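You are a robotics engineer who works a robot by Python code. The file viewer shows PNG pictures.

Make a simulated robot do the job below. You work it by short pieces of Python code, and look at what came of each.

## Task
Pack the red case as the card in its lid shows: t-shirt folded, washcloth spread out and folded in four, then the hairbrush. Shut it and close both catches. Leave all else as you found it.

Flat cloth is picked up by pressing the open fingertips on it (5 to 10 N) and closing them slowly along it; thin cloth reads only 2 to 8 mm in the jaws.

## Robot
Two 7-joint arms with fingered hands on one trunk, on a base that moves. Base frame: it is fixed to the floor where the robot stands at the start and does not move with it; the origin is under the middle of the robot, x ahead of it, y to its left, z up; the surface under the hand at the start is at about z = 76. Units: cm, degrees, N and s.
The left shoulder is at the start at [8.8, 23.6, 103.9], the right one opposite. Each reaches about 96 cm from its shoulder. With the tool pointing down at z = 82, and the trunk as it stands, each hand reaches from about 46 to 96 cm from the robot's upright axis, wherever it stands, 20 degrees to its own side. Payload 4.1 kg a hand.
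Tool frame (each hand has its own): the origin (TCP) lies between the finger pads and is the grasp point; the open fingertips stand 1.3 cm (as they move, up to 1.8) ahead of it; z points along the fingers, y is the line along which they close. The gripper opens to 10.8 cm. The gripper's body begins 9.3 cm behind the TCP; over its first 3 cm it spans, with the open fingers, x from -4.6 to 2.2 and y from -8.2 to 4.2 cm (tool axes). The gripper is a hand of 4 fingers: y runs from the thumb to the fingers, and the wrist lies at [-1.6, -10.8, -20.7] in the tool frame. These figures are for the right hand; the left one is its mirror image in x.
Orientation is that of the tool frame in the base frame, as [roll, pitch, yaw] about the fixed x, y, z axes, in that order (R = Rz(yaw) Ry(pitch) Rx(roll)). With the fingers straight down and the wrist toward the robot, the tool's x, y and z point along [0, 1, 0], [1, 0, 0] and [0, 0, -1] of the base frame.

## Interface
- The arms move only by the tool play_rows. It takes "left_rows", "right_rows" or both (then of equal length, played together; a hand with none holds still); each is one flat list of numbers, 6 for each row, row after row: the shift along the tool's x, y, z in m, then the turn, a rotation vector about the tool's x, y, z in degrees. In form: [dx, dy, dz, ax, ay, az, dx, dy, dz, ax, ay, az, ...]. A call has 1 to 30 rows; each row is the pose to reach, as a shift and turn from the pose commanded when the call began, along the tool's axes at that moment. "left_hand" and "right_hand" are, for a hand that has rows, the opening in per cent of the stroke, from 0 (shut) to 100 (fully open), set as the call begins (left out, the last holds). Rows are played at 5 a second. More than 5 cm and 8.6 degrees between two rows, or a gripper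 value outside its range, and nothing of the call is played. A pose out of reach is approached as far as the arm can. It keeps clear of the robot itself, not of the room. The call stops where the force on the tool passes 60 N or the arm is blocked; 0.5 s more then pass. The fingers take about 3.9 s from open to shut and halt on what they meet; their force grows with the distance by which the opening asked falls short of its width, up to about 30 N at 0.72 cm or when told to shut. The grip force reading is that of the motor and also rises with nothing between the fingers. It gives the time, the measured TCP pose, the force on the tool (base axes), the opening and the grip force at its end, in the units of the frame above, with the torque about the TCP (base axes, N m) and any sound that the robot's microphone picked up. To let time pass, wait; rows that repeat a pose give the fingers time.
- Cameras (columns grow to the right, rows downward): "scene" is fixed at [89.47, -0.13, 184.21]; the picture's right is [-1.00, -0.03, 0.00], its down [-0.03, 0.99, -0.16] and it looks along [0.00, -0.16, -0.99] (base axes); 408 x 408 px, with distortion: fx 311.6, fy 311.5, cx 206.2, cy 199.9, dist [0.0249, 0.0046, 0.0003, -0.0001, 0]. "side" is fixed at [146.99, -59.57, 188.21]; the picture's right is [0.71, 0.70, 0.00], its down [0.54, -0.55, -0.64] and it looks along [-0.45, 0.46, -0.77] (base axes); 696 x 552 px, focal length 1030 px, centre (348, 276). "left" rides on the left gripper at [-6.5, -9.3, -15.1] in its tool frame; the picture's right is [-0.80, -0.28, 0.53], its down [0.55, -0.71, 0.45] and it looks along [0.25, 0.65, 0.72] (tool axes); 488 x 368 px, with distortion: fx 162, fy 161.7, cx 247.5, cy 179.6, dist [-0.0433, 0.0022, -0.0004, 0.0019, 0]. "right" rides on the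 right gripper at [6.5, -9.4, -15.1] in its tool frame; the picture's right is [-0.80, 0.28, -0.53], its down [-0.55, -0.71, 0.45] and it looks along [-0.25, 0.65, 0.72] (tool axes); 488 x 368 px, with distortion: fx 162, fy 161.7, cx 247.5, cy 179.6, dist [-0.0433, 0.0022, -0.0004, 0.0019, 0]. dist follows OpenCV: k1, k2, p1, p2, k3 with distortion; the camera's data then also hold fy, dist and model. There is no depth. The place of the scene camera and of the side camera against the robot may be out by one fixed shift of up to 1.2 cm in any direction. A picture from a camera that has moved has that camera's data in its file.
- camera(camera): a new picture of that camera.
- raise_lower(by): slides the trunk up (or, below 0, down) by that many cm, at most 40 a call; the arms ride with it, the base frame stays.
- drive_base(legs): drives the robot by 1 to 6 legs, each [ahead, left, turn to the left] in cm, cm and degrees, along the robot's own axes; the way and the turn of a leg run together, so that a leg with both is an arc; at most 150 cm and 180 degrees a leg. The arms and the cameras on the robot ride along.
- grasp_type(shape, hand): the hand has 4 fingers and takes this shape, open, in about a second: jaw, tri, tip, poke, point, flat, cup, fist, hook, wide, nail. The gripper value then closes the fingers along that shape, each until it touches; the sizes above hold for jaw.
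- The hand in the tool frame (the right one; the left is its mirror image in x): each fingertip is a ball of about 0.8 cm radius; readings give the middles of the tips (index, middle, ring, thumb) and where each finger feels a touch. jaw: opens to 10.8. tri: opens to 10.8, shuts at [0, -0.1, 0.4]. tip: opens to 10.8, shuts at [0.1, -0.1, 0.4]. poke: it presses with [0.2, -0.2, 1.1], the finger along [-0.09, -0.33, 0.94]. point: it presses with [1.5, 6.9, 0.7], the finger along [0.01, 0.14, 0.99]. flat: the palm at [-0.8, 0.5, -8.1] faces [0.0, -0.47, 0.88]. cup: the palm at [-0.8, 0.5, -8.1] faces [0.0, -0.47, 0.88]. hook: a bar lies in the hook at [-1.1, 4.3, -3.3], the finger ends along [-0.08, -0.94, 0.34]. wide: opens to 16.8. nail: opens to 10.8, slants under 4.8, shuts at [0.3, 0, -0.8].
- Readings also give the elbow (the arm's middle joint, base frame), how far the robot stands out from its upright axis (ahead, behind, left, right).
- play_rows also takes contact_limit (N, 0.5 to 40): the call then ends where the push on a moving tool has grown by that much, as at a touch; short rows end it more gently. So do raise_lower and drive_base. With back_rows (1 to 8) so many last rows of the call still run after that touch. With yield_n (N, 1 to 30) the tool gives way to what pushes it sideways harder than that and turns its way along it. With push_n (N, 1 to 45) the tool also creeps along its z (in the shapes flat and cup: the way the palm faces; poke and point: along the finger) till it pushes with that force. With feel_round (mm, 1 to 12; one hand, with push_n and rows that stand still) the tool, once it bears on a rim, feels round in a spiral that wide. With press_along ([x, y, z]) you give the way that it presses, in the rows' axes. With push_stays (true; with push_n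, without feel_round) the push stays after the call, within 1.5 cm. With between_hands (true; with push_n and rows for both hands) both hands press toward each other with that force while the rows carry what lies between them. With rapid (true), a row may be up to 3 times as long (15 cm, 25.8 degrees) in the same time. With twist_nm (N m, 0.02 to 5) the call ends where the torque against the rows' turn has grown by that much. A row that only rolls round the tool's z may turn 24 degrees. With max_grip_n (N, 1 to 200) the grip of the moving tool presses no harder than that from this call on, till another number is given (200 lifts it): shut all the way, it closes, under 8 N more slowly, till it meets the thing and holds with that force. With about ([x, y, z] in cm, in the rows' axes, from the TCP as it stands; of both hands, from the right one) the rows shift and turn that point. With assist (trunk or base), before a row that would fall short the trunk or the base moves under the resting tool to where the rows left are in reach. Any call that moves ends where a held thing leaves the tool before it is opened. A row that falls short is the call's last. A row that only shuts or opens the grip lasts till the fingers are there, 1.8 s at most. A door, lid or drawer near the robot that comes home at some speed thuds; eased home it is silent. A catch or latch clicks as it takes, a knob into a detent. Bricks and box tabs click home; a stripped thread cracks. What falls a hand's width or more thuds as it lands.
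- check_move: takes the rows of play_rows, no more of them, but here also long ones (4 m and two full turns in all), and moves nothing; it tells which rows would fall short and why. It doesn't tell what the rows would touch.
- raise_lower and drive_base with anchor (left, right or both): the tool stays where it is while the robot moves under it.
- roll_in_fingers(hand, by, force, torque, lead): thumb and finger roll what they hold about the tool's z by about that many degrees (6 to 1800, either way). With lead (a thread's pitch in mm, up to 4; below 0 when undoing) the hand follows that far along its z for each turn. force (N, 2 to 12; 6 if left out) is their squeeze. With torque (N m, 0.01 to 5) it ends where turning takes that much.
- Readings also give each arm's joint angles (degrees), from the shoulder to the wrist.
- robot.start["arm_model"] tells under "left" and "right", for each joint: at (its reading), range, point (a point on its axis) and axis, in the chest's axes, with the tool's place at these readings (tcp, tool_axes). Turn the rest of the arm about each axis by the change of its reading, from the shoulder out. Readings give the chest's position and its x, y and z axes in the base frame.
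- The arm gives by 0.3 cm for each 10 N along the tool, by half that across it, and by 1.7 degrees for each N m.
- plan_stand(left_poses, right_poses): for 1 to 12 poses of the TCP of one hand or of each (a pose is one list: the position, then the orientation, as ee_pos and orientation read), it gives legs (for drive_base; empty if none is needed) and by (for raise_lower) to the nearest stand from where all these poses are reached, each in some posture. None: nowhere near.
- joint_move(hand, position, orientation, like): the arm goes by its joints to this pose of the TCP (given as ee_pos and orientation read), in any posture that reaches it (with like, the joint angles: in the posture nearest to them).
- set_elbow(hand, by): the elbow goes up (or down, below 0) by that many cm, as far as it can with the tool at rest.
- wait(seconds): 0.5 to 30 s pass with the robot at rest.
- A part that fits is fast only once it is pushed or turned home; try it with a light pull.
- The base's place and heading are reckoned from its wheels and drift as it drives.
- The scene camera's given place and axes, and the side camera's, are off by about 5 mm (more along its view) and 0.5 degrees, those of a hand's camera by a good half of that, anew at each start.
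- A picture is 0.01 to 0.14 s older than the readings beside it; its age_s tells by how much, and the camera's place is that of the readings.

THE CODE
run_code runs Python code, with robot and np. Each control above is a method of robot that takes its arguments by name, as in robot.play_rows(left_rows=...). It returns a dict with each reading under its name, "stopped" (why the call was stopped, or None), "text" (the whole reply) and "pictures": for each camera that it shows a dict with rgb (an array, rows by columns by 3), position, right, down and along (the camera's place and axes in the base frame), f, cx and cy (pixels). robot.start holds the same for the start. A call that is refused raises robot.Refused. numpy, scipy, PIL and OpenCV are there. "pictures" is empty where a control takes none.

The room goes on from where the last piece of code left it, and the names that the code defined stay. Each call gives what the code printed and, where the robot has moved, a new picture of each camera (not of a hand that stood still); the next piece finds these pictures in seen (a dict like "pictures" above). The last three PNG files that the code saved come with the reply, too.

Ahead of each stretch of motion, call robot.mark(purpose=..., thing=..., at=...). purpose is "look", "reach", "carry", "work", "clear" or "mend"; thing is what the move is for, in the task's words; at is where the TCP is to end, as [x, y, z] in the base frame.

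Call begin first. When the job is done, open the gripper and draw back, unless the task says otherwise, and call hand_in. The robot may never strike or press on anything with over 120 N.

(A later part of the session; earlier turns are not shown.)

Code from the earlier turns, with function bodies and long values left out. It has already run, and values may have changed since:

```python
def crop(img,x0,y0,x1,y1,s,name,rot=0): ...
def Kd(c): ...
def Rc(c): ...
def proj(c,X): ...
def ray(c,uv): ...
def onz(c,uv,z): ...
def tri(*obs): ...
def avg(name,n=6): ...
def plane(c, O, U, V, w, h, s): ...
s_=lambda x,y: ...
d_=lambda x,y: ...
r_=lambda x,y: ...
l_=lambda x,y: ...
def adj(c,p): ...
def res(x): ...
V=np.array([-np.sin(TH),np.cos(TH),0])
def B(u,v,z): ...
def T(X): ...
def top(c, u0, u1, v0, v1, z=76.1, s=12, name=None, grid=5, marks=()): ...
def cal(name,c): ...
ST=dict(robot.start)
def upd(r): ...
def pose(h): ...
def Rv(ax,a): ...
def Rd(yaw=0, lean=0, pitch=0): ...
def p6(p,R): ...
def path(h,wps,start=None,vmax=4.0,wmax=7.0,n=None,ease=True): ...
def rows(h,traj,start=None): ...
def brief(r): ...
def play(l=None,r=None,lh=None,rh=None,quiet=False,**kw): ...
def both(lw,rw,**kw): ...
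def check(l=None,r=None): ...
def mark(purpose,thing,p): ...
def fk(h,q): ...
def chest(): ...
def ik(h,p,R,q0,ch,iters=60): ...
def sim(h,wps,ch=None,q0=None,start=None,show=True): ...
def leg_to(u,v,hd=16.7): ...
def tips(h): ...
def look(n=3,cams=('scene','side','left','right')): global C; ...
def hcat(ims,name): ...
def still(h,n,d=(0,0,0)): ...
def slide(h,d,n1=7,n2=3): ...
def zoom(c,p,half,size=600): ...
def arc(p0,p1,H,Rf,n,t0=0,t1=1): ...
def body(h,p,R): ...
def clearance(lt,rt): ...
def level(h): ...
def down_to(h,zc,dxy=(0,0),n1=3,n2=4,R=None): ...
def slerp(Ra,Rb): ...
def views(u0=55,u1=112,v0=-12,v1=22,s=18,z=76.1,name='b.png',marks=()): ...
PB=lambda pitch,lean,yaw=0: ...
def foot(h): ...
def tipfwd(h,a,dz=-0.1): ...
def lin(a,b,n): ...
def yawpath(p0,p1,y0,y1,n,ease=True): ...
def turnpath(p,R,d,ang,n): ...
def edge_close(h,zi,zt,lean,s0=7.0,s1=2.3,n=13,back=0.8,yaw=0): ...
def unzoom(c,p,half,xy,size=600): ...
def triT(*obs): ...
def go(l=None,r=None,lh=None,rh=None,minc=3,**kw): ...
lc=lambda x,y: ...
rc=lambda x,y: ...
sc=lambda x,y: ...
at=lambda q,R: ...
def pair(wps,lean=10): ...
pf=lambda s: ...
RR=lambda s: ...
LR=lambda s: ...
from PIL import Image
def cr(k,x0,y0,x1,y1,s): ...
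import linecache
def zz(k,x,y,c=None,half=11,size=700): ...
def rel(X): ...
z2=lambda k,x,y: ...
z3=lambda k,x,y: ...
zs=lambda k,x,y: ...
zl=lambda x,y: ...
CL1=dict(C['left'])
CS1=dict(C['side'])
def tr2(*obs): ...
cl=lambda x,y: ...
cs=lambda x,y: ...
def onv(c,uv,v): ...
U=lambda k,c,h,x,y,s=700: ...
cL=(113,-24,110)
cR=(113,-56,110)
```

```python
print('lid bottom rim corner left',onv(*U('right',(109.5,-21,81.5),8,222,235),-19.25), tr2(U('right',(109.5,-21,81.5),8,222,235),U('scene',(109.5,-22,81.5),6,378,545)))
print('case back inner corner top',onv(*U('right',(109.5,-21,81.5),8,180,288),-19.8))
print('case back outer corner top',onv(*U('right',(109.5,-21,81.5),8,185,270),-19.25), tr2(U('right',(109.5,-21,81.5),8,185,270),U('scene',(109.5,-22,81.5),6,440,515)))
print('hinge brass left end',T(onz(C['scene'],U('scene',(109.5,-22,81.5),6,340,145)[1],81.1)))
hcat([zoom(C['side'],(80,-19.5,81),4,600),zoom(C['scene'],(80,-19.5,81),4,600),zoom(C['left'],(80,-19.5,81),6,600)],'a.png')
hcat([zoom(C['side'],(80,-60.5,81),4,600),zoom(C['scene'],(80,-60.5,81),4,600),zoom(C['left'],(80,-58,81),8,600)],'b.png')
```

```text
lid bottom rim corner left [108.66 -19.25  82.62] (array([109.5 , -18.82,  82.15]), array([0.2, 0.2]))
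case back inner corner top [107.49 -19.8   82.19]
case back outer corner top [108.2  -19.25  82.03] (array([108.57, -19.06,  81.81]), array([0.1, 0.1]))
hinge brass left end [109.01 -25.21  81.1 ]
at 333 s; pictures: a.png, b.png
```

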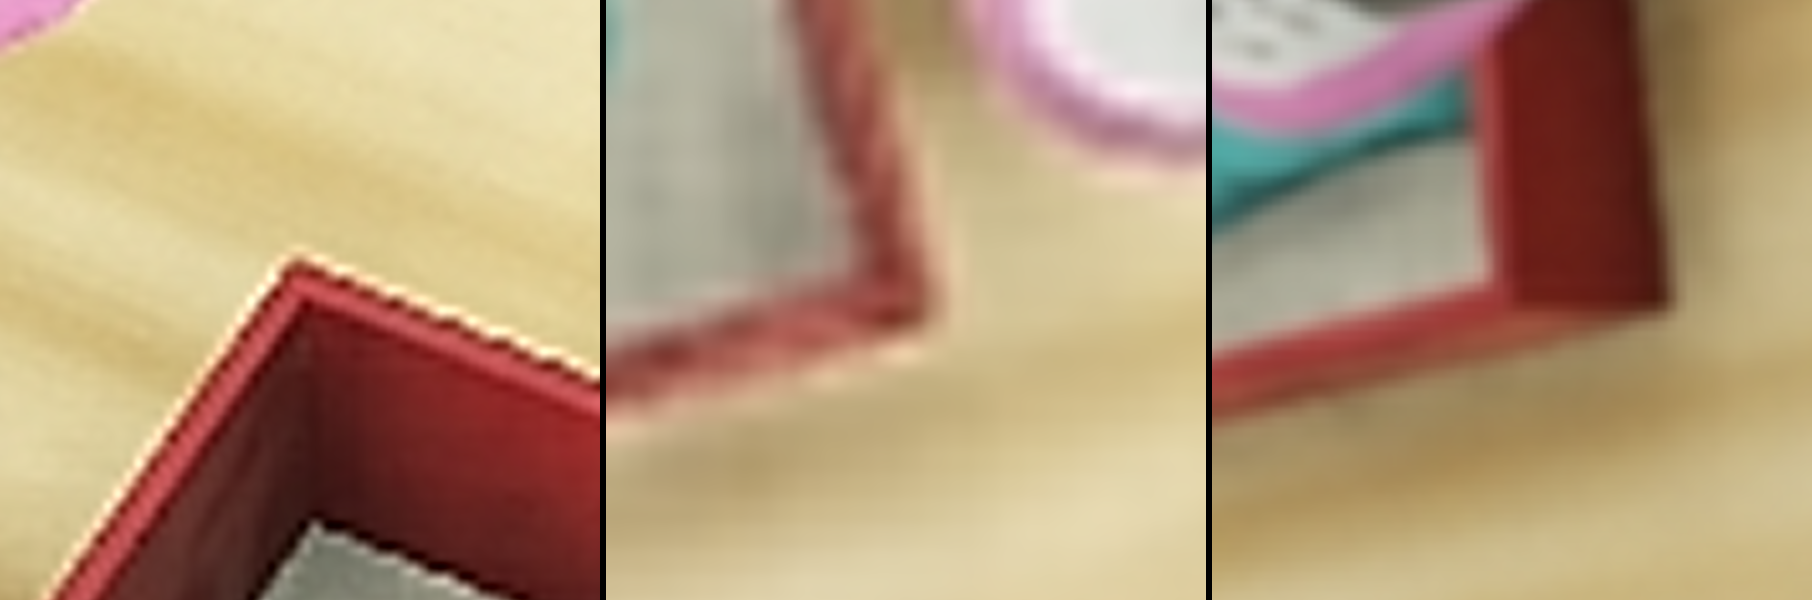

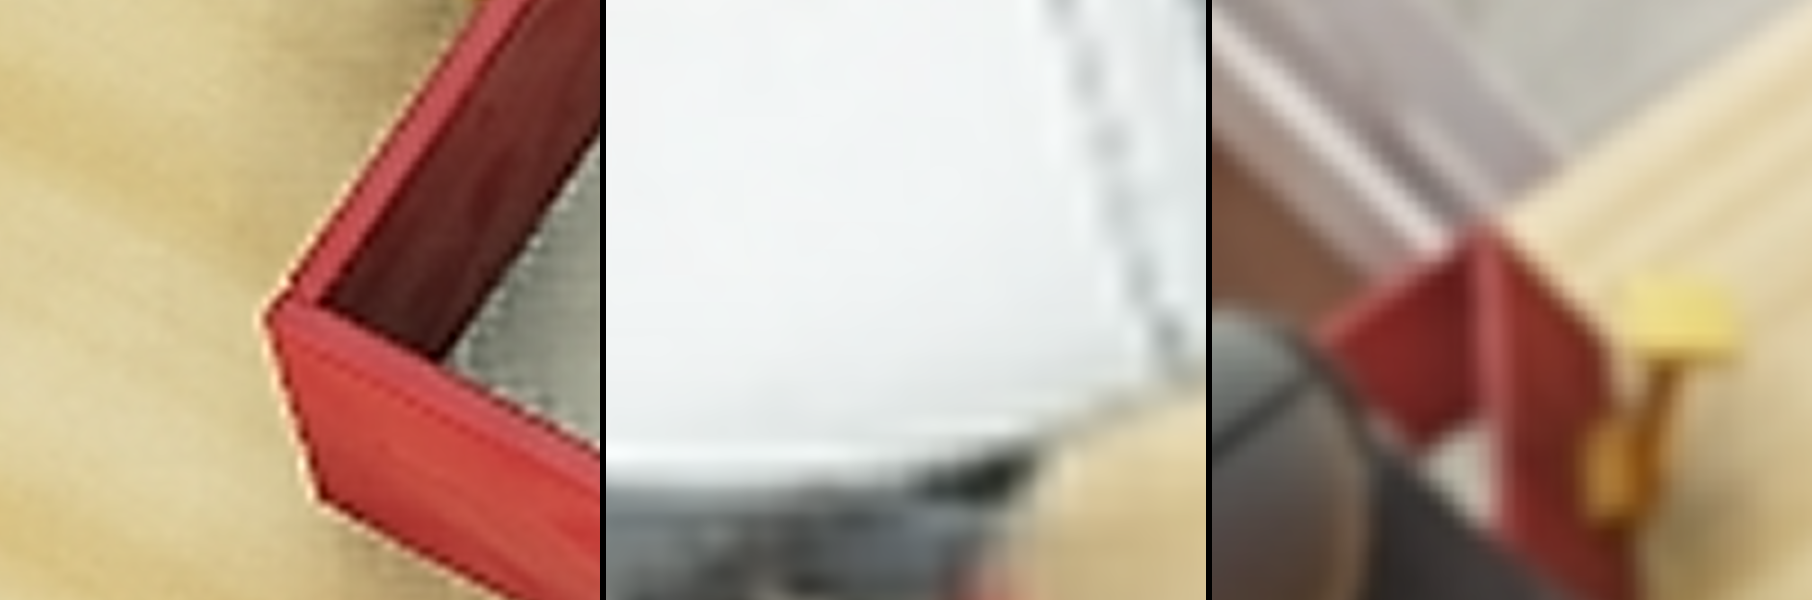

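```python
c1=(80,-19.5,81)
print('front left top outer',tr2(U('side',c1,4,293,255,600),U('scene',c1,4,925-606,335,600),U('left',c1,6,1512-1212,313,600)))
print('front left bottom',T(onz(*U('left',c1,6,1672-1212,307,600),76.05)))
print('floor corner',T(onz(*U('side',c1,4,315,520,600),76.5)))
print('front right top outer',tr2(U('side',(80,-60.5,81),4,262,315,600),U('left',(80,-58,81),8,1490-1212,220,600)))
print('front right bottom',T(onz(*U('side',(80,-60.5,81),4,318,502,600),76.05)))
print('right catch', T(onz(*U('side',(76.5,-53.5,79.5),5.5,970-706,322),81.75)),T(onz(*U('side',(76.5,-53.5,79.5),5.5,1075-706,175),81.75)),T(onz(*U('side',(76.5,-53.5,79.5),5.5,888-706,322),80.08)))
H=np.array([109.1,81.5])
def lidpt(rho,n,th,v=-47):
    a=np.radians(th); return np.array([H[0]-rho*np.cos(a)+n*np.sin(a),v,H[1]+rho*np.sin(a)+n*np.cos(a)])
print(lidpt(29.4,0,96.5),lidpt(30.4,0.15,96.5),lidpt(29.4,0,0))
ch=chest()
for bu,bv,dz in ((17,-41,0),(20,-41,0),(20,-41,10),(20,-41,16),(17,-41,16)):
    ch3=(np.array([bu+0.45,bv+0.3,ch[0][2]+dz]),ch[1]); print('stand',bu,bv,dz)
    q=np.array([60,50,-50,60,20,-50,40.]); out=[]
    for th,pt in ((96.5,10),(96.5,20),(96.5,30),(75,25),(50,40),(25,45),(0,45)):
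        q,e,J=ik('right',lidpt(29.8,0.5,th),Rd(0,0,pt),q,ch3,80); out.append((th,pt,round(e,1),round(q[3]),round(q[5])))
    print(out)
    q,e,J=ik('left',np.array([86,-55,78]),Rd(0,0,-3),np.array([75,5,-77,72,42,-80,86.]),ch3,80); print(' brush',round(e,1),q.round(0))
    q,e,J=ik('left',np.array([73,-27,80]),Rd(0,0,20),np.array([35,45,-30,120,20,-70,45.]),ch3,80); print(' catch',round(e,1),q.round(0))
```

```text
front left top outer (array([ 79.78, -19.14,  81.39]), array([0.1, 0.2, 0.1]))
front left bottom [ 79.94 -19.43  76.05]
floor corner [ 80.21 -19.53  76.5 ]
front right top outer (array([ 80.05, -61.05,  81.57]), array([0.1, 0.1]))
front right bottom [ 79.85 -61.03  76.05]
right catch [ 76.07 -54.64  81.75] [ 76.03 -51.79  81.75] [ 74.22 -54.53  80.08]
[112.43 -47.   110.71] [112.69 -47.   111.69] [ 79.7 -47.   81.5]
stand 17 -41 0
[(96.5, 10, np.float64(3.1), 31, -51), (96.5, 20, np.float64(0.0), 34, -43), (96.5, 30, np.float64(0.0), 53, -37), (75, 25, np.float64(0.0), 87, -52), (50, 40, np.float64(0.0), 116, -75), (25, 45, np.float64(0.0), 125, -94), (0, 45, np.float64(0.0), 117, -99)]
 brush 0.0 [ 74.   9. -78.  75.  40. -78.  86.]
 catch 0.0 [ 21.  30. -48. 129. -12. -87.  59.]
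stand 20 -41 0
[(96.5, 10, np.float64(0.1), 22, -56), (96.5, 20, np.float64(0.0), 54, -51), (96.5, 30, np.float64(0.0), 64, -48), (75, 25, np.float64(0.0), 94, -63), (50, 40, np.float64(0.0), 122, -83), (25, 45, np.float64(0.0), 129, -100), (0, 45, np.float64(0.0), 120, -102)]
 brush 0.0 [ 73.  10. -78.  82.  38. -82.  90.]
 catch 0.0 [ 18.  31. -50. 133. -15. -90.  59.]
stand 20 -41 10
[(96.5, 10, np.float64(0.0), 37, -62), (96.5, 20, np.float64(0.0), 53, -60), (96.5, 30, np.float64(0.0), 61, -56), (75, 25, np.float64(0.0), 91, -78), (50, 40, np.float64(0.0), 114, -83), (25, 45, np.float64(0.0), 116, -81), (0, 45, np.float64(0.0), 102, -74)]
 brush 0.0 [ 66.   6. -84.  72.  32. -73.  91.]
 catch 0.0 [  8.  28. -49. 121. -24. -72.  61.]
stand 20 -41 16
[(96.5, 10, np.float64(0.0), 38, -59), (96.5, 20, np.float64(0.0), 53, -56), (96.5, 30, np.float64(0.0), 59, -52), (75, 25, np.float64(0.0), 89, -73), (50, 40, np.float64(0.0), 109, -77), (25, 45, np.float64(0.0), 108, -74), (0, 45, np.float64(0.0), 92, -68)]
 brush 0.0 [ 63.   2. -88.  62.  29. -65.  91.]
 catch 0.0 [  4.  25. -48. 111. -30. -62.  63.]
stand 17 -41 16
[(96.5, 10, np.float64(1.6), 27, -41), (96.5, 20, np.float64(0.0), 44, -32), (96.5, 30, np.float64(0.0), 52, -33), (75, 25, np.float64(0.0), 86, -50), (50, 40, np.float64(0.0), 108, -78), (25, 45, np.float64(0.0), 108, -93), (0, 45, np.float64(0.0), 92, -92)]
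 brush 0.0 [ 64.  -1. -87.  53.  32. -61.  87.]
 catch 0.0 [  7.  24. -47. 108. -27. -61.  63.]
at 333 s; pictures: none, as the robot has not moved
```

```python
leg=leg_to(20.3,-41); p,R=pose('left')
mark('carry','hairbrush',p+[1.4,-25.3,0])
r=upd(robot.drive_base(legs=[leg])); brief(r)
print(ST['robot x, y, heading'],T([*ST['robot x, y, heading'][:2],0]))
look(4); p,R=pose('left')
hcat([zoom(C['side'],p,11,650),zoom(C['scene'],p,11,650),zoom(C['left'],p,11,650)],'a.png')
```

```text
t 335.7 stopped: None
  left [ 70.07 -50.45  90.49] F [-0.12 -0.07 -2.  ] w 1.22 gf 17.7 q [76.6, 38.5, -69.7, 123.5, 71.7, -57.6, 22.2] elb [ 65.43  -5.33 108.7 ]
  right [ 89.89 -78.75  97.78] F [-1.86  0.77 -0.7 ] w 4.94 gf 0.0 q [25.8, 49.9, -11.9, 120.0, 20.0, -66.9, 41.0] elb [ 44.8  -92.89  90.4 ]
   left_touch [[-0.91, 0.6, 0.44], [1.14, 0.61, 0.43], None, [0.03, -1.24, 0.34]]
[31.15, -34.0, 16.3] [ 20.07 -41.52   0.  ]
at 336 s; pictures: scene, right, left, side, a.png
```

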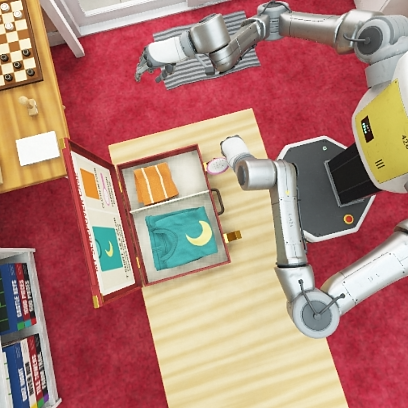

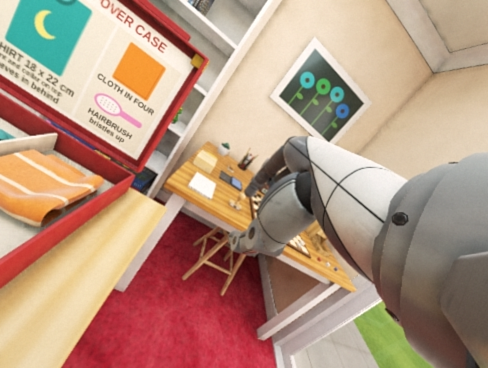

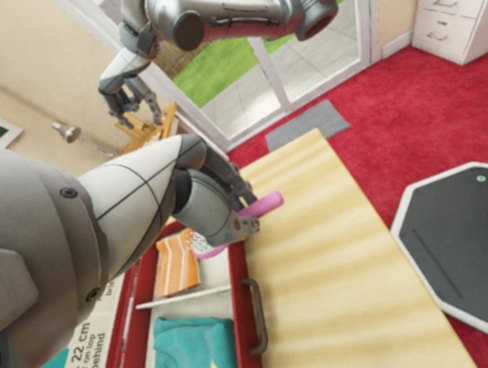

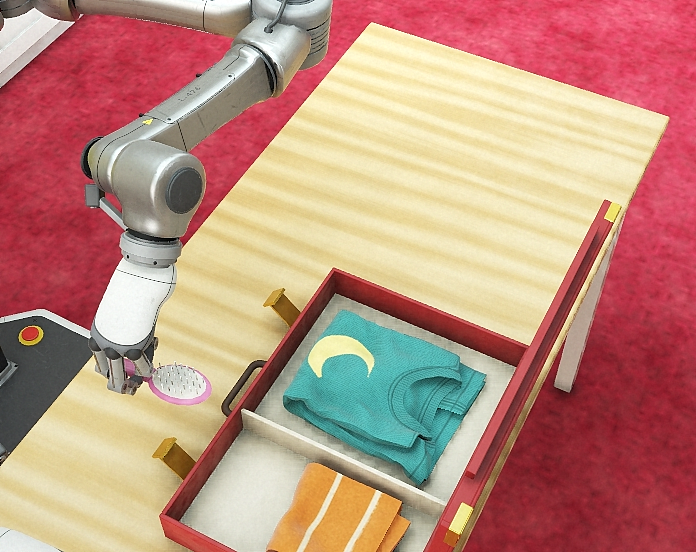

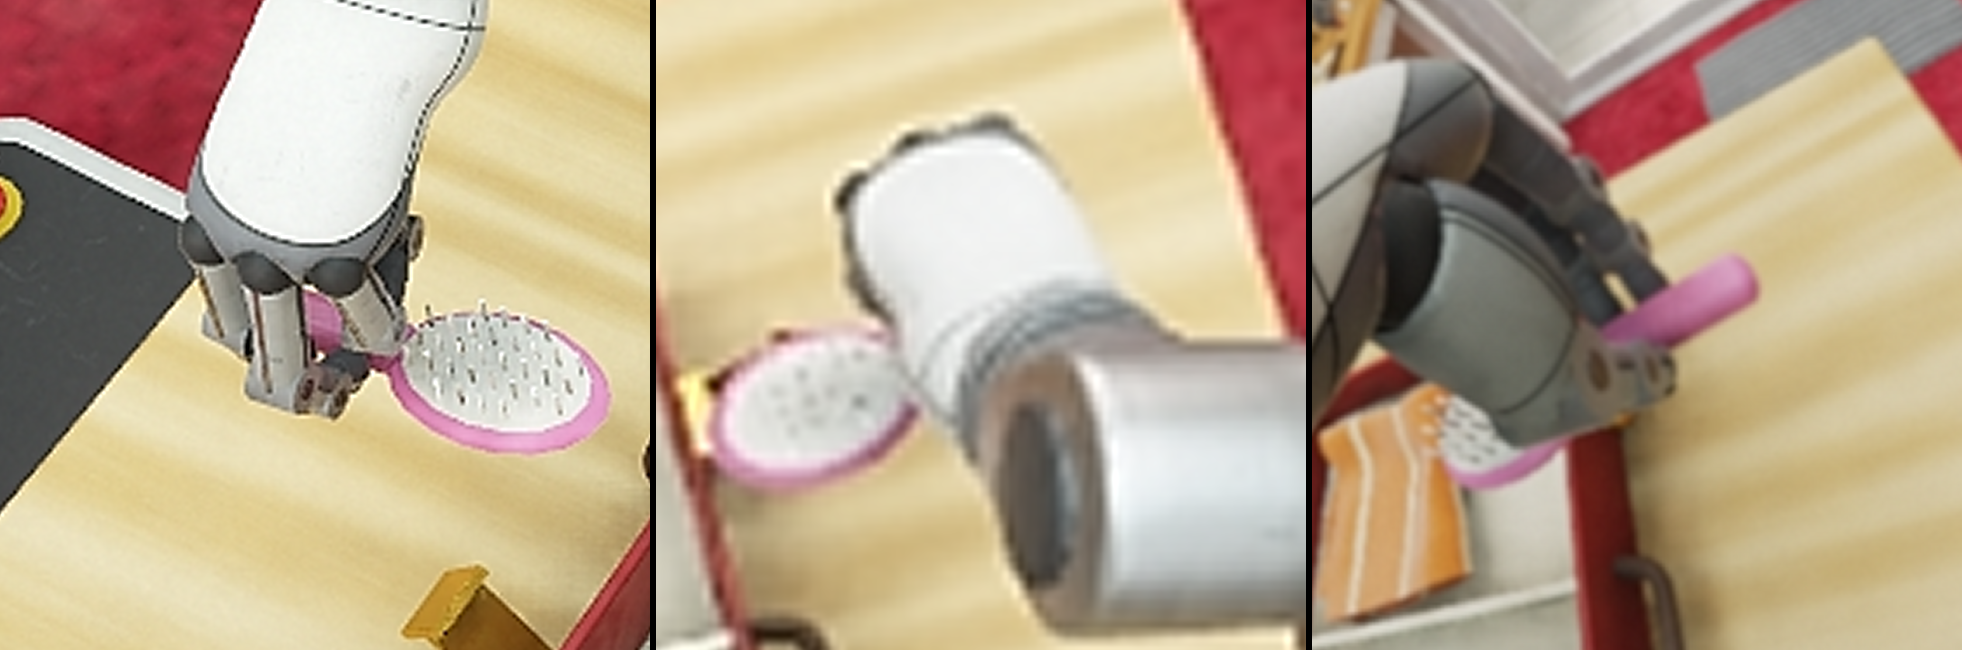

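```python
from PIL import ImageDraw
def overlay(k,pts,s=3,box=None,name='o.png'):
    im=Image.fromarray(C[k]['rgb']).resize((C[k]['rgb'].shape[1]*s,C[k]['rgb'].shape[0]*s),Image.BICUBIC); d=ImageDraw.Draw(im)
    for X in pts:
        uv=proj(C[k],B(*X))[0]*s; d.ellipse([uv[0]-3,uv[1]-3,uv[0]+3,uv[1]+3],outline=(0,0,255))
    if box: im=im.crop([b*s for b in box])
    im.save(name); return im
KP=[(112.7,-55.86,111.6),(112.45,-61,110.6),(108.6,-61,81.5),(108.6,-61,76.05),(79.9,-61,81.5),(79.9,-61,76.05),(80.4,-44.1,80.4),(108.1,-44.1,80.4),(103,-45.2,79.1),(103.4,-57.2,81.2),(56.2,-70.5,76.05),(111,-70.5,76.05)]
overlay('right',KP,4,(0,0,260,300),'a.png'); overlay('left',KP,4,(100,110,340,368),'b.png')
print('head tip',(R.T@(tr2(U('side',p,11,610,398,650),U('scene',p,11,710-656,440,650))[0]-p)).round(2))
print('neck',(R.T@(tr2(U('side',p,11,392,360,650),U('scene',p,11,915-656,370,650))[0]-p)).round(2))
uv=U('left',p,11,1750-1312,275,650)[1]; o=R.T@(T(C['left']['position'])-p); d=R.T@np.ravel(T(ray(C['left'],uv))); print('handle end',(o+d*(0.4-o[2])/d[2]).round(2))
```

```text
head tip [10.08 -0.02 -0.57]
neck [ 2.32 -0.17  1.21]
handle end [-4.05 -0.39  0.4 ]
at 336 s; pictures: a.png, b.png
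```

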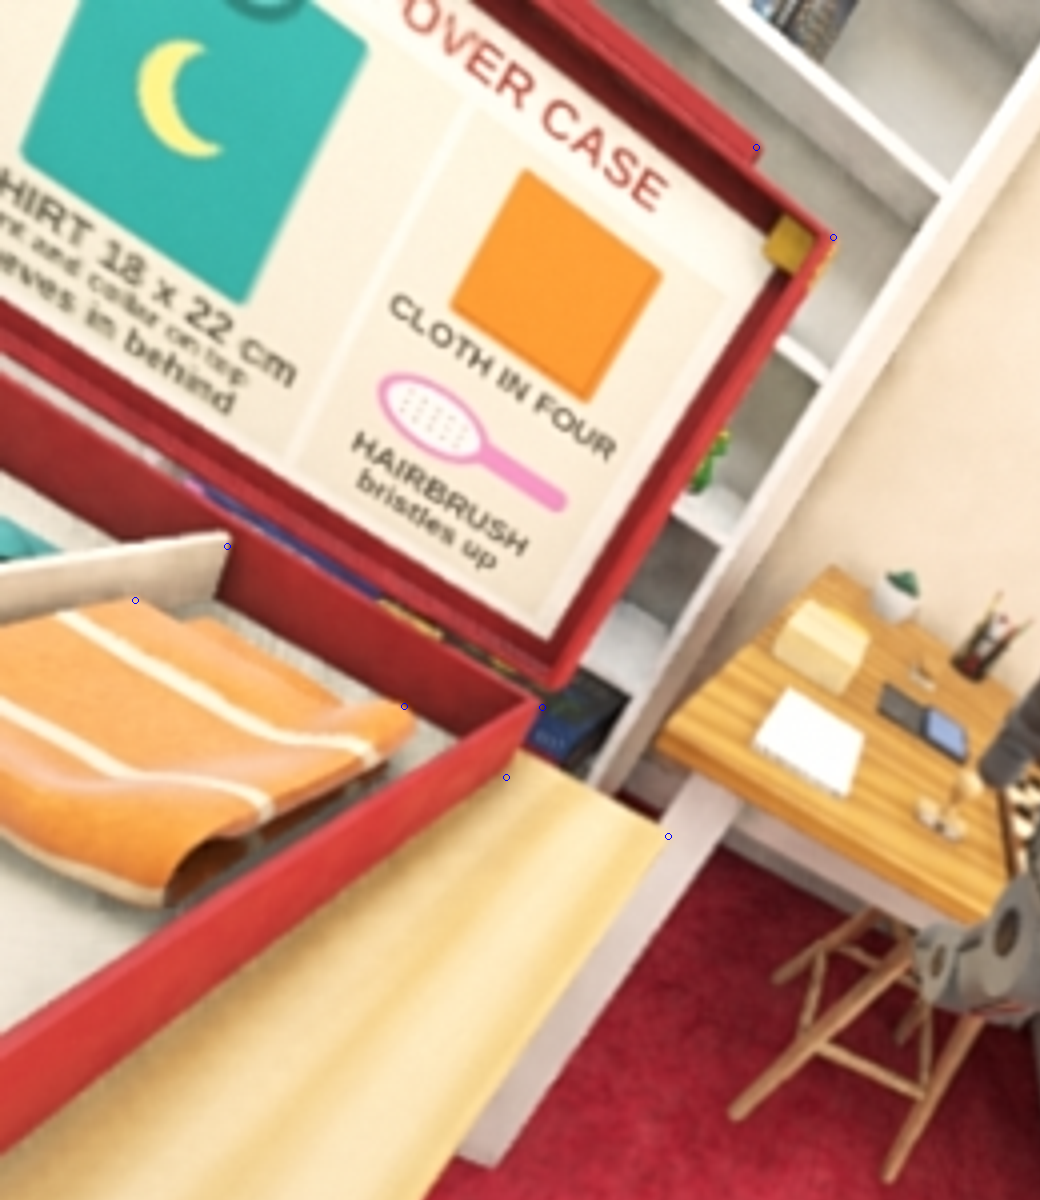

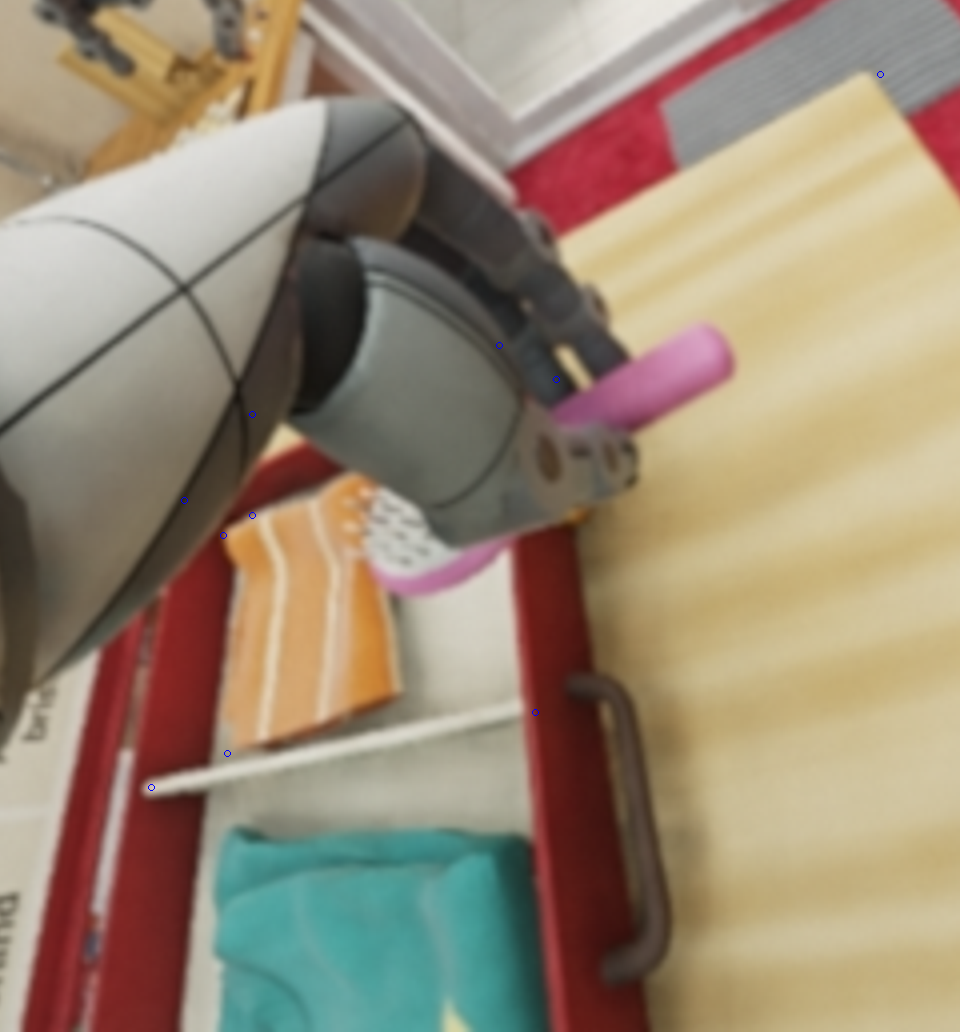

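```python
Rp=Rd(-1.5,0,-2)
lt=path('left',[((79,-54,89.5),Rd(-40,0,0)),((85,-55.4,86.5),Rd(-6,0,-2)),((85.85,-55.4,83.3),Rp)],vmax=2.6,wmax=6.5)
mark('carry','hairbrush',lt[-1][0])
r=go(lt,None)
look(3); p,R=pose('left'); c0=np.array([86,-53,81.])
hcat([zoom(C['side'],c0,11,650),zoom(C['right'],c0,11,650),zoom(C['left'],c0,11,650)],'a.png')
```

```text
min clearance 7 rows 16
t 339.4 stopped: None
  left [ 85.87 -55.41  83.33] F [-1.25 -0.67 -1.4 ] w 1.24 gf 17.7 q [75.9, 14.5, -75.3, 90.1, 40.2, -86.7, 89.5] elb [ 66.58 -20.29 102.9 ]
  right [ 89.89 -78.77  97.77] F [-2.07  0.41 -1.1 ] w 4.94 gf 0.1 q [25.8, 49.9, -12.0, 120.1, 19.9, -67.0, 41.0] elb [ 44.8  -92.89  90.4 ]
   left_touch [[-0.89, 0.52, 0.35], [0.97, 0.72, 0.36], None, [0.06, -1.23, 0.22]]
at 339 s; pictures: scene, left, side, a.png
```

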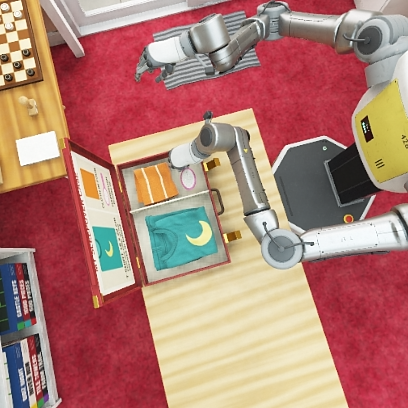

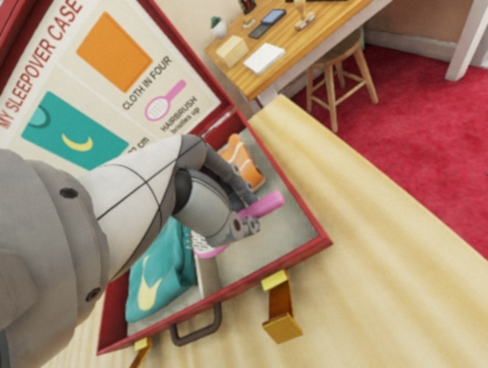

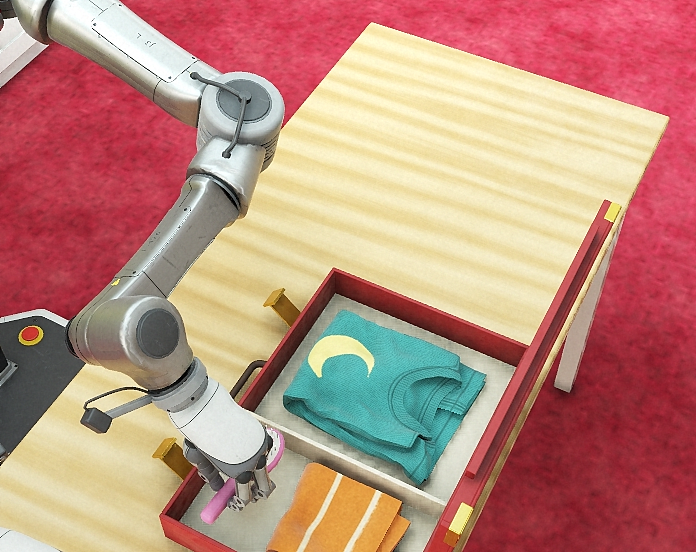

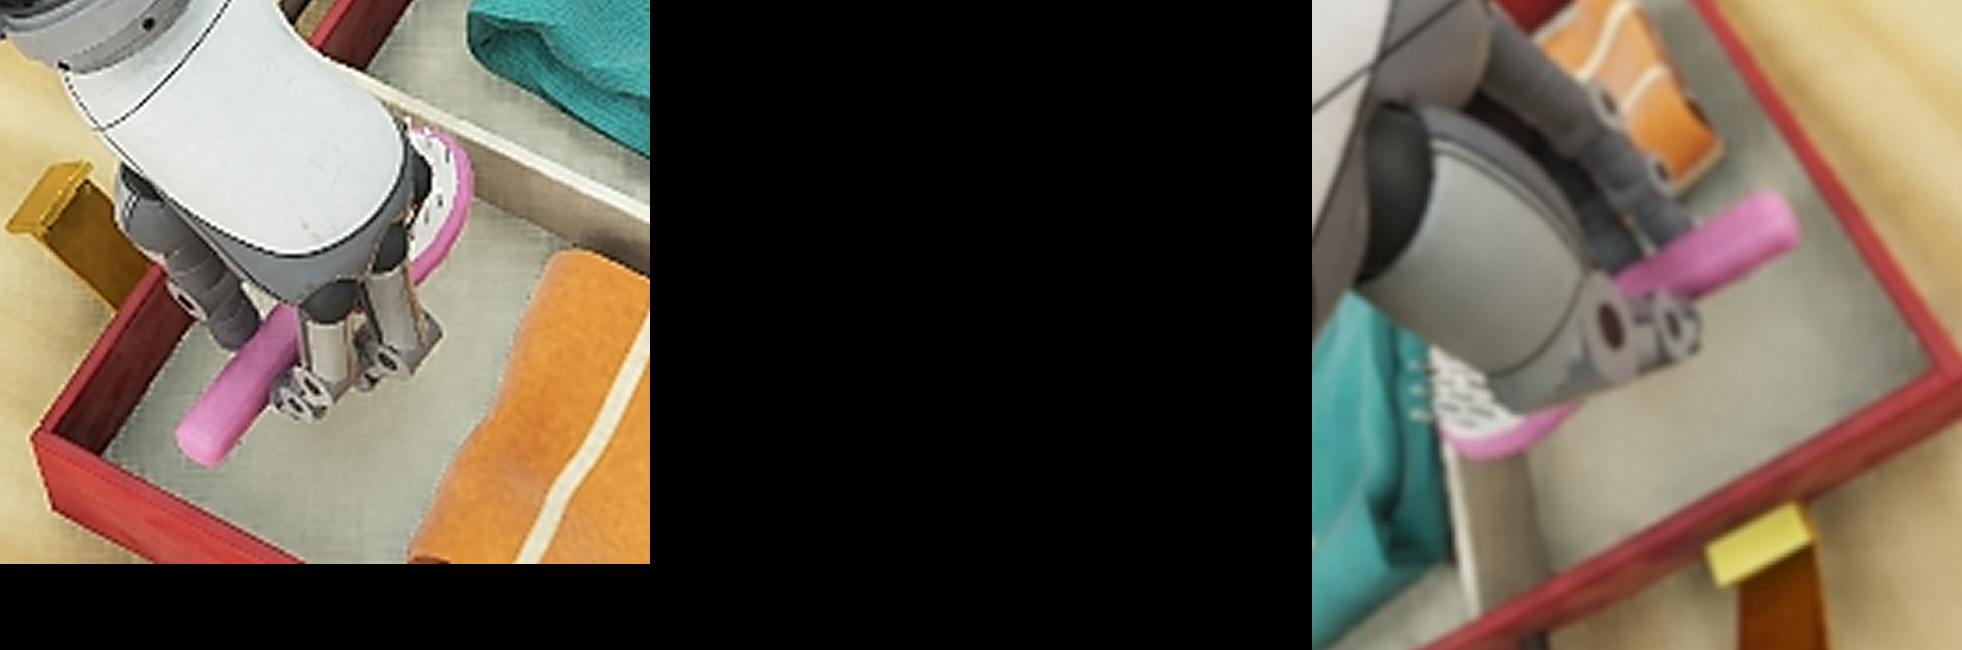

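```python
look(6); CL2=dict(C['left'])
print('handle end',T(onz(*U('side',c0,11,197,445,650),82.95)), T(onz(*U('left',c0,11,1785-1312,210,650),82.95)))
print('head tip',T(onz(*U('side',c0,11,437,130,650),83.1)))
hcat([top(C['scene'],78,94,-64,-40,83,30,grid=2),top(C['left'],72,92,-64,-40,81.5,30,grid=2)],'a.png')
```

```text
handle end [ 85.33 -59.35  82.95] [ 85.5  -59.36  82.95]
head tip [ 86.22 -45.88  83.1 ]
Traceback (most recent call last):
  File "code123", line 4, in <module>
    hcat([top(C['scene'],78,94,-64,-40,83,30,grid=2),top(C['left'],72,92,-64,-40,81.5,30,grid=2)],'a.png')
          ~~~^^^^^^^^^^^^^^^^^^^^^^^^^^^^^^^^^^^^^^^
  File "code4", line 34, in top
    X=B(u1,v1,z)+a.reshape(-1,1)*(-V)+b.reshape(-1,1)*(-U)
                                                       ^^
TypeError: bad operand type for unary -: 'function'
at 339 s; pictures: none, as the robot has not moved
```

```python
UZ=U
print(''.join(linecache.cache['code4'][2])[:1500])
U=B(1,0,0)-B(0,0,0); print(U,V)
hcat([top(C['scene'],78,94,-64,-40,83,30,grid=2),top(C['left'],72,92,-64,-40,81.5,30,grid=2)],'a.png')
```

```text
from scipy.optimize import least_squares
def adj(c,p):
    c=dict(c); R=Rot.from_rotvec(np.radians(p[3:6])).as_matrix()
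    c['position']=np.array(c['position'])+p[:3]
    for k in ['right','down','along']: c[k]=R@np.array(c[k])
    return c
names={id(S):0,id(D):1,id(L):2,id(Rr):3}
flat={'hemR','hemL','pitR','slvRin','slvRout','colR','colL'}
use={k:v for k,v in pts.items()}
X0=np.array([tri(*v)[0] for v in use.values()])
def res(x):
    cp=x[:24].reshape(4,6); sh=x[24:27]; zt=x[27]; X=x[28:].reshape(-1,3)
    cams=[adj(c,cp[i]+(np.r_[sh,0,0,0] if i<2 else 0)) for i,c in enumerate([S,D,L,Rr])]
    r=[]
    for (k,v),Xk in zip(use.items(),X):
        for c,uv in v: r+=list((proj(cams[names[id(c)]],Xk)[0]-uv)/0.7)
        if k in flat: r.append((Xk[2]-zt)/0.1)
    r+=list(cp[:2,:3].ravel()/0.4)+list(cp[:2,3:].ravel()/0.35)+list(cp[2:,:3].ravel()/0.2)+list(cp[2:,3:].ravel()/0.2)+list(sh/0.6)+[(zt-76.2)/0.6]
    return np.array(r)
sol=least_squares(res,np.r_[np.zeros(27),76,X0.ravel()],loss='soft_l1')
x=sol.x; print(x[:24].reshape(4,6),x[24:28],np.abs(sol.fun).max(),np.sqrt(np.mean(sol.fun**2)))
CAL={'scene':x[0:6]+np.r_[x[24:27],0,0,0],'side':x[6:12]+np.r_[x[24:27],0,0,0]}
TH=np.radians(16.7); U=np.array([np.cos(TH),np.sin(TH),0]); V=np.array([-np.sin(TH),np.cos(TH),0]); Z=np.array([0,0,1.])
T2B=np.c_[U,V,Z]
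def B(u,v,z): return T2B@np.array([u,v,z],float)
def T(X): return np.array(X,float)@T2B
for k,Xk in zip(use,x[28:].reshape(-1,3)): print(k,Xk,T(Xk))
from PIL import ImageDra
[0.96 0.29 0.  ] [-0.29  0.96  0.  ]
at 339 s; pictures: a.png
```

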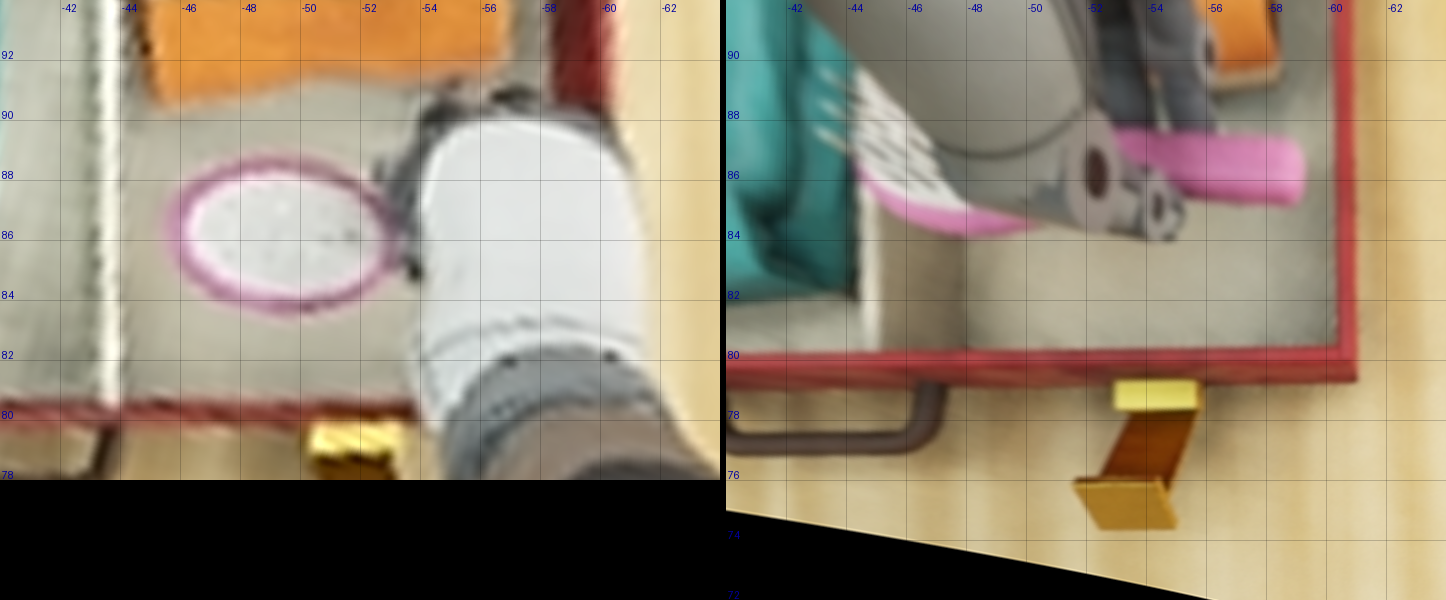

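```python
p,R=pose('left'); tg=np.array([85.85,-55.35,77.65])
lt=[(p+(tg-p)*s,Rp) for s in (0.12,0.3,0.5,0.68,0.82,0.91,0.96,1.0)]
mark('carry','hairbrush',tg)
r=go(lt,None,contact_limit=6)
print(tips('left'))
look(2); hcat([zoom(C['side'],c0,11,650),zoom(C['left'],c0,11,650)],'a.png')
```

```text
min clearance 8 rows 8
t 342.7 stopped: stopped in row 8 (left hand): the force on the tool changed by as much as was asked; the commanded pose now lies on the row's line, as far along as the tool got
  left [ 85.83 -55.33  77.94] F [-0.8  -0.59  1.3 ] w 1.27 gf 17.7 q [71.6, 12.8, -78.2, 86.6, 35.8, -82.9, 89.9] elb [ 65.57 -20.51  99.7 ]
  right [ 89.89 -78.78  97.76] F [-2.33  0.59 -0.9 ] w 4.94 gf 0.1 q [25.8, 49.9, -12.0, 120.0, 19.9, -67.0, 41.0] elb [ 44.8  -92.89  90.4 ]
   left_touch [[-0.79, 0.5, 0.26], [1.03, 0.65, 0.37], None, [0.05, -1.26, 0.33]]
[[ 86.81 -56.18  77.47]
 [ 86.92 -54.48  77.54]
 [ 85.62 -52.51  85.09]
 [ 84.04 -55.29  77.63]]
at 343 s; pictures: scene, left, side, a.png
```

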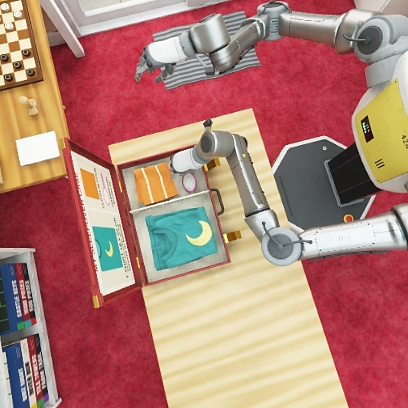

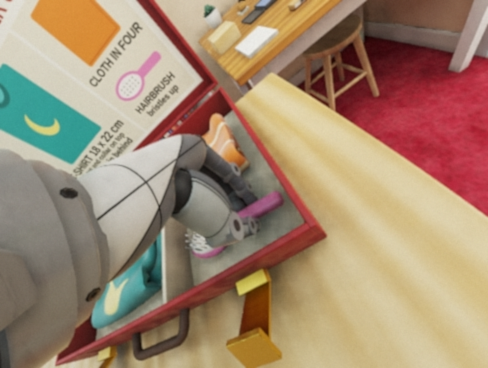

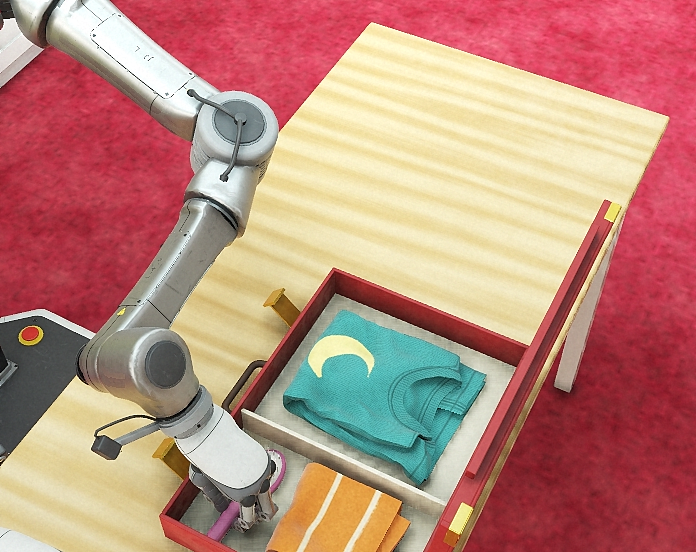

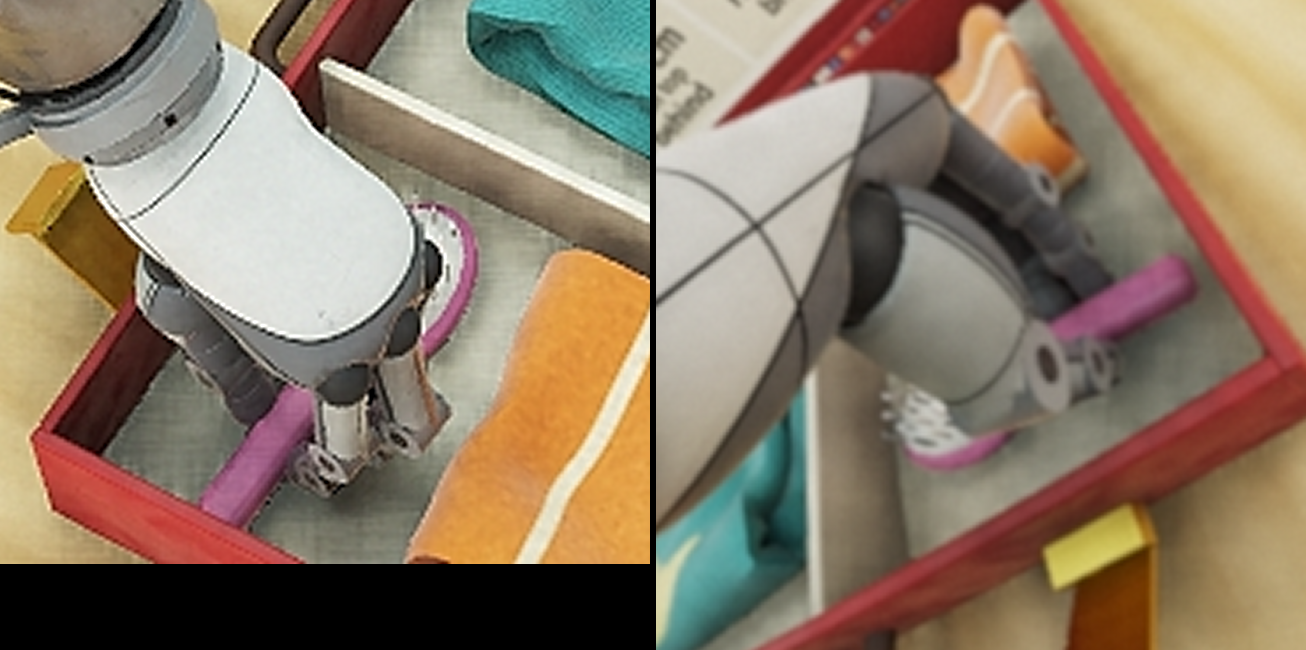

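```python
def thumb_pose(X,R,s,h='right'):
    fx=-0.25 if h=='right' else 0.25
    return (np.array(X)-R@np.array([fx,-s/2,0.33]),R)
PIV=np.array([78.25,78.1])
def cpt(a,r=4.35,nn=-2.05,v=-27.2):   # ball centre behind the T's outer tip; a = lever angle from upright
    a=np.radians(a); return np.array([PIV[0]-r*np.sin(a)+nn*np.cos(a),v,PIV[1]+r*np.cos(a)+nn*np.sin(a)])
print(cpt(48),cpt(24),cpt(0))
Rc=Rd(-25,0,35)
wl=[((85.7,-55.3,86),Rp),((80,-42,91),Rd(-15,0,10)),((73,-23,89),Rd(-30,0,22)),thumb_pose(cpt(48)-[1,0,0],Rc,9,'left'),thumb_pose(cpt(0),Rc,9,'left')]
q,w=sim('left',wl)
def cage(th,pit,s=3.4):
    R=Rd(0,0,pit); X=lidpt(30.35,1.85+0.4,th,-47.3); return (X-R@np.array([0,s/2,0.45]),R)
wr=[((100,-60,112),Rd(0,0,25)),(cage(96.5,15)[0]+[0,0,3],Rd(0,0,15)),cage(96.5,15),cage(84,15),cage(70,28),cage(60,38)]+[thumb_pose(lidpt(29.9,-0.65,th,-47.3),Rd(0,0,pt),7) for th,pt in ((45,42),(30,44),(15,44),(0,44))]+[thumb_pose(cpt(48,v=-53.1),Rd(15,0,35),9),thumb_pose(cpt(0,v=-53.1),Rd(15,0,35),9)]
q,w=sim('right',wr)
```

```text
[ 73.65 -27.2   79.49] [ 74.61 -27.2   81.24] [ 76.2  -27.2   82.45]
left [ 85.7 -55.3  86. ] err 0.00 margin 27 [ 78.  15. -74.  91.  43. -88.  89.] elb [ 67. -20. 104.] wr [ 76. -53. 107.]
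left [ 80 -42  91] err 0.00 margin 18 [ 72.  41. -75. 126.  31. -84.  87.] elb [ 64.  -3. 106.] wr [ 67. -37. 109.]
left [ 73 -23  89] err 0.01 margin 2 [ 45.  81. -71. 142.   5. -43.  80.] elb [ 44.  17. 109.] wr [ 58. -13. 104.]
left [ 75.71 -28.9   82.34] err 0.00 margin 5 [ 31.  60. -69. 129. -26. -49.  87.] elb [45. 12. 94.] wr [ 58. -19.  93.]
left [ 79.26 -28.9   85.3 ] err 0.00 margin 15 [ 37.  61. -68. 128. -18. -48.  86.] elb [48. 12. 97.] wr [ 61. -19.  96.]
right [100 -60 112] err 0.00 margin 25 [ 66.  36. -30.  98.  25. -86.  46.] elb [ 64. -80. 103.] wr [ 81. -62. 126.]
right [113.01 -47.3  114.39] err 0.02 margin 24 [ 99.  12. -42.  26.  39. -64.  33.] elb [ 66. -57. 119.] wr [ 97. -49. 132.]
right [113.01 -47.3  111.39] err 0.00 margin 32 [ 94.  13. -41.  34.  35. -65.  36.] elb [ 67. -59. 116.] wr [ 97. -49. 129.]
right [106.41 -47.3  111.91] err 0.00 margin 32 [ 83.  20. -38.  66.  29. -83.  45.] elb [ 68. -66. 111.] wr [ 91. -49. 129.]
right [ 99.12 -47.3  110.39] err 0.00 margin 27 [ 70.  25. -40.  95.  15. -88.  56.] elb [ 66. -72. 103.] wr [ 80. -49. 124.]
right [ 94.26 -47.3  108.22] err 0.00 margin 26 [ 62.  28. -44. 109.   1. -88.  61.] elb [ 64. -75.  98.] wr [ 73. -49. 118.]
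right [ 89.88 -47.05 104.77] err 0.00 margin 25 [ 55.  28. -48. 117.  -9. -90.  64.] elb [ 61. -76.  94.] wr [ 68. -49. 113.]
right [ 85.17 -47.05  98.56] err 0.00 margin 22 [ 46.  28. -54. 122. -20. -90.  68.] elb [ 57. -77.  89.] wr [ 63. -49. 106.]
right [ 82.34 -47.05  91.28] err 0.00 margin 22 [ 38.  28. -60. 121. -30. -86.  72.] elb [ 53. -78.  85.] wr [ 60. -49.  99.]
right [ 81.49 -47.05  83.52] err 0.00 margin 26 [ 31.  28. -64. 115. -39. -79.  79.] elb [ 49. -79.  82.] wr [ 59. -49.  91.]
right [ 76.96 -51.95  82.34] err 0.00 margin 15 [ 27.  45. -62. 129. -23. -65.  75.] elb [ 45. -89.  86.] wr [ 57. -59.  93.]
right [ 79.51 -51.95  85.3 ] err 0.00 margin 16 [ 32.  46. -60. 128. -17. -66.  74.] elb [ 48. -89.  88.] wr [ 60. -59.  96.]
at 343 s; pictures: none, as the robot has not moved
```

```python
p,R=pose('left')
lt=[(p,R)]*2+[(p+[0,0,0.3],R)]
lt+=path('left',[((85.7,-55.2,84),Rp),((83.5,-50,88.5),Rd(-10,0,6)),((78.5,-35,89),Rd(-25,0,18)),((74.3,-25.5,86.3),Rd(-35,0,30))],start=lt[-1],vmax=2.8,wmax=5)
def cage(th,pit,s=4.0,n=1.85,rho=30.35):
    R=Rd(0,0,pit); X=lidpt(rho,n,th,-47.3); return (X-R@np.array([0,s/2,0.45]),R)
hov=cage(96.5,15,n=2.35)[0]+[0,0,3.2]
rt=[pose('right')]*8+path('right',[((97,-69,107),Rd(0,0,27)),((107,-54,115),Rd(0,0,19)),(hov,Rd(0,0,15))],vmax=3.2)
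print(len(lt),len(rt),hov)
q,w=sim('left',lt[3::3]+[lt[-1]])
mark('clear','hairbrush',lt[-1][0])
r=go(lt,rt,29,22,max_grip_n=200)
if r:
    look(4); p,R=pose('right'); print(tips('right')[[0,3]],tips('left')[[0,1,3]])
    views(76,112,-64,-17,14,78,'v1.png')
    hcat([zoom(C['side'],p-[0,0,2],6,650),zoom(C['right'],p-[0,0,2],6,650),zoom(C['scene'],p-[0,0,2],6,650)],'a.png')
```

```text
21 26 [112.82 -47.3  114.51]
left [ 85.82 -55.32  79.66] err 0.00 margin 31 [ 73.  13. -77.  87.  37. -84.  89.] elb [ 66. -21. 101.] wr [ 76. -53. 101.]
left [ 85.6  -55.01  84.75] err 0.00 margin 28 [ 77.  16. -75.  92.  41. -87.  89.] elb [ 67. -20. 104.] wr [ 75. -53. 106.]
left [ 83.13 -49.    88.58] err 0.00 margin 29 [ 75.  29. -76. 111.  34. -85.  88.] elb [ 66. -11. 105.] wr [ 70. -45. 108.]
left [ 80.56 -41.03  88.93] err 0.00 margin 18 [ 68.  44. -77. 126.  24. -77.  85.] elb [ 63.  -1. 105.] wr [ 67. -34. 107.]
left [ 77.88 -33.45  88.9 ] err 0.00 margin 9 [ 59.  60. -77. 135.  12. -62.  81.] elb [ 56.   9. 105.] wr [ 63. -24. 105.]
left [ 75.46 -27.92  87.31] err 0.00 margin 8 [ 45.  71. -73. 136.  -4. -44.  82.] elb [ 48.  15. 104.] wr [ 60. -16. 101.]
left [ 74.3 -25.5  86.3] err 0.00 margin 10 [ 37.  75. -69. 134. -13. -34.  85.] elb [ 44.  17. 104.] wr [ 59. -13.  99.]
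min clearance 7 rows 26
t 350.2 stopped: None
  left [ 74.27 -25.56  86.3 ] F [-0.15 -0.16  0.3 ] w 3.43 gf 0.1 q [34.3, 73.2, -65.0, 135.7, -9.1, -36.5, 79.7] elb [ 43.22  16.68 102.1 ]
  right [112.75 -46.99 114.49] F [-1.25 -0.67  0.6 ] w 2.57 gf 0.1 q [96.1, 13.3, -37.9, 33.1, 33.8, -68.1, 34.2] elb [ 66.88 -58.59 118.1 ]
[[114.66 -47.05 114.62]
 [110.89 -47.08 113.64]] [[ 75.55 -27.59  87.12]
 [ 76.66 -26.05  87.09]
 [ 72.68 -24.29  84.81]]
Traceback (most recent call last):
  File "code127", line 14, in <module>
    views(76,112,-64,-17,14,78,'v1.png')
    ~~~~~^^^^^^^^^^^^^^^^^^^^^^^^^^^^^^^
  File "code34", line 12, in views
    hcat([top(C['side'],u0,u1,v0,v1,z=z,s=s,marks=marks),top(C['scene'],u0,u1,v0,v1,z=z,s=s,marks=marks)],name)
          ~~~^^^^^^^^^^^^^^^^^^^^^^^^^^^^^^^^^^^^^^^^^^^
  File "code4", line 35, in top
    p=(proj(c,X)-0.5).astype(np.float32)
       ~~~~^^^^^
  File "code2", line 9, in proj
    X=np.atleast_2d(np.array(X,float)); Y=(X-c['position'])@Rc(c).T
                                                            ~~^^^
TypeError: 'numpy.ndarray' object is not callable
at 350 s; pictures: scene, right, left, side
```

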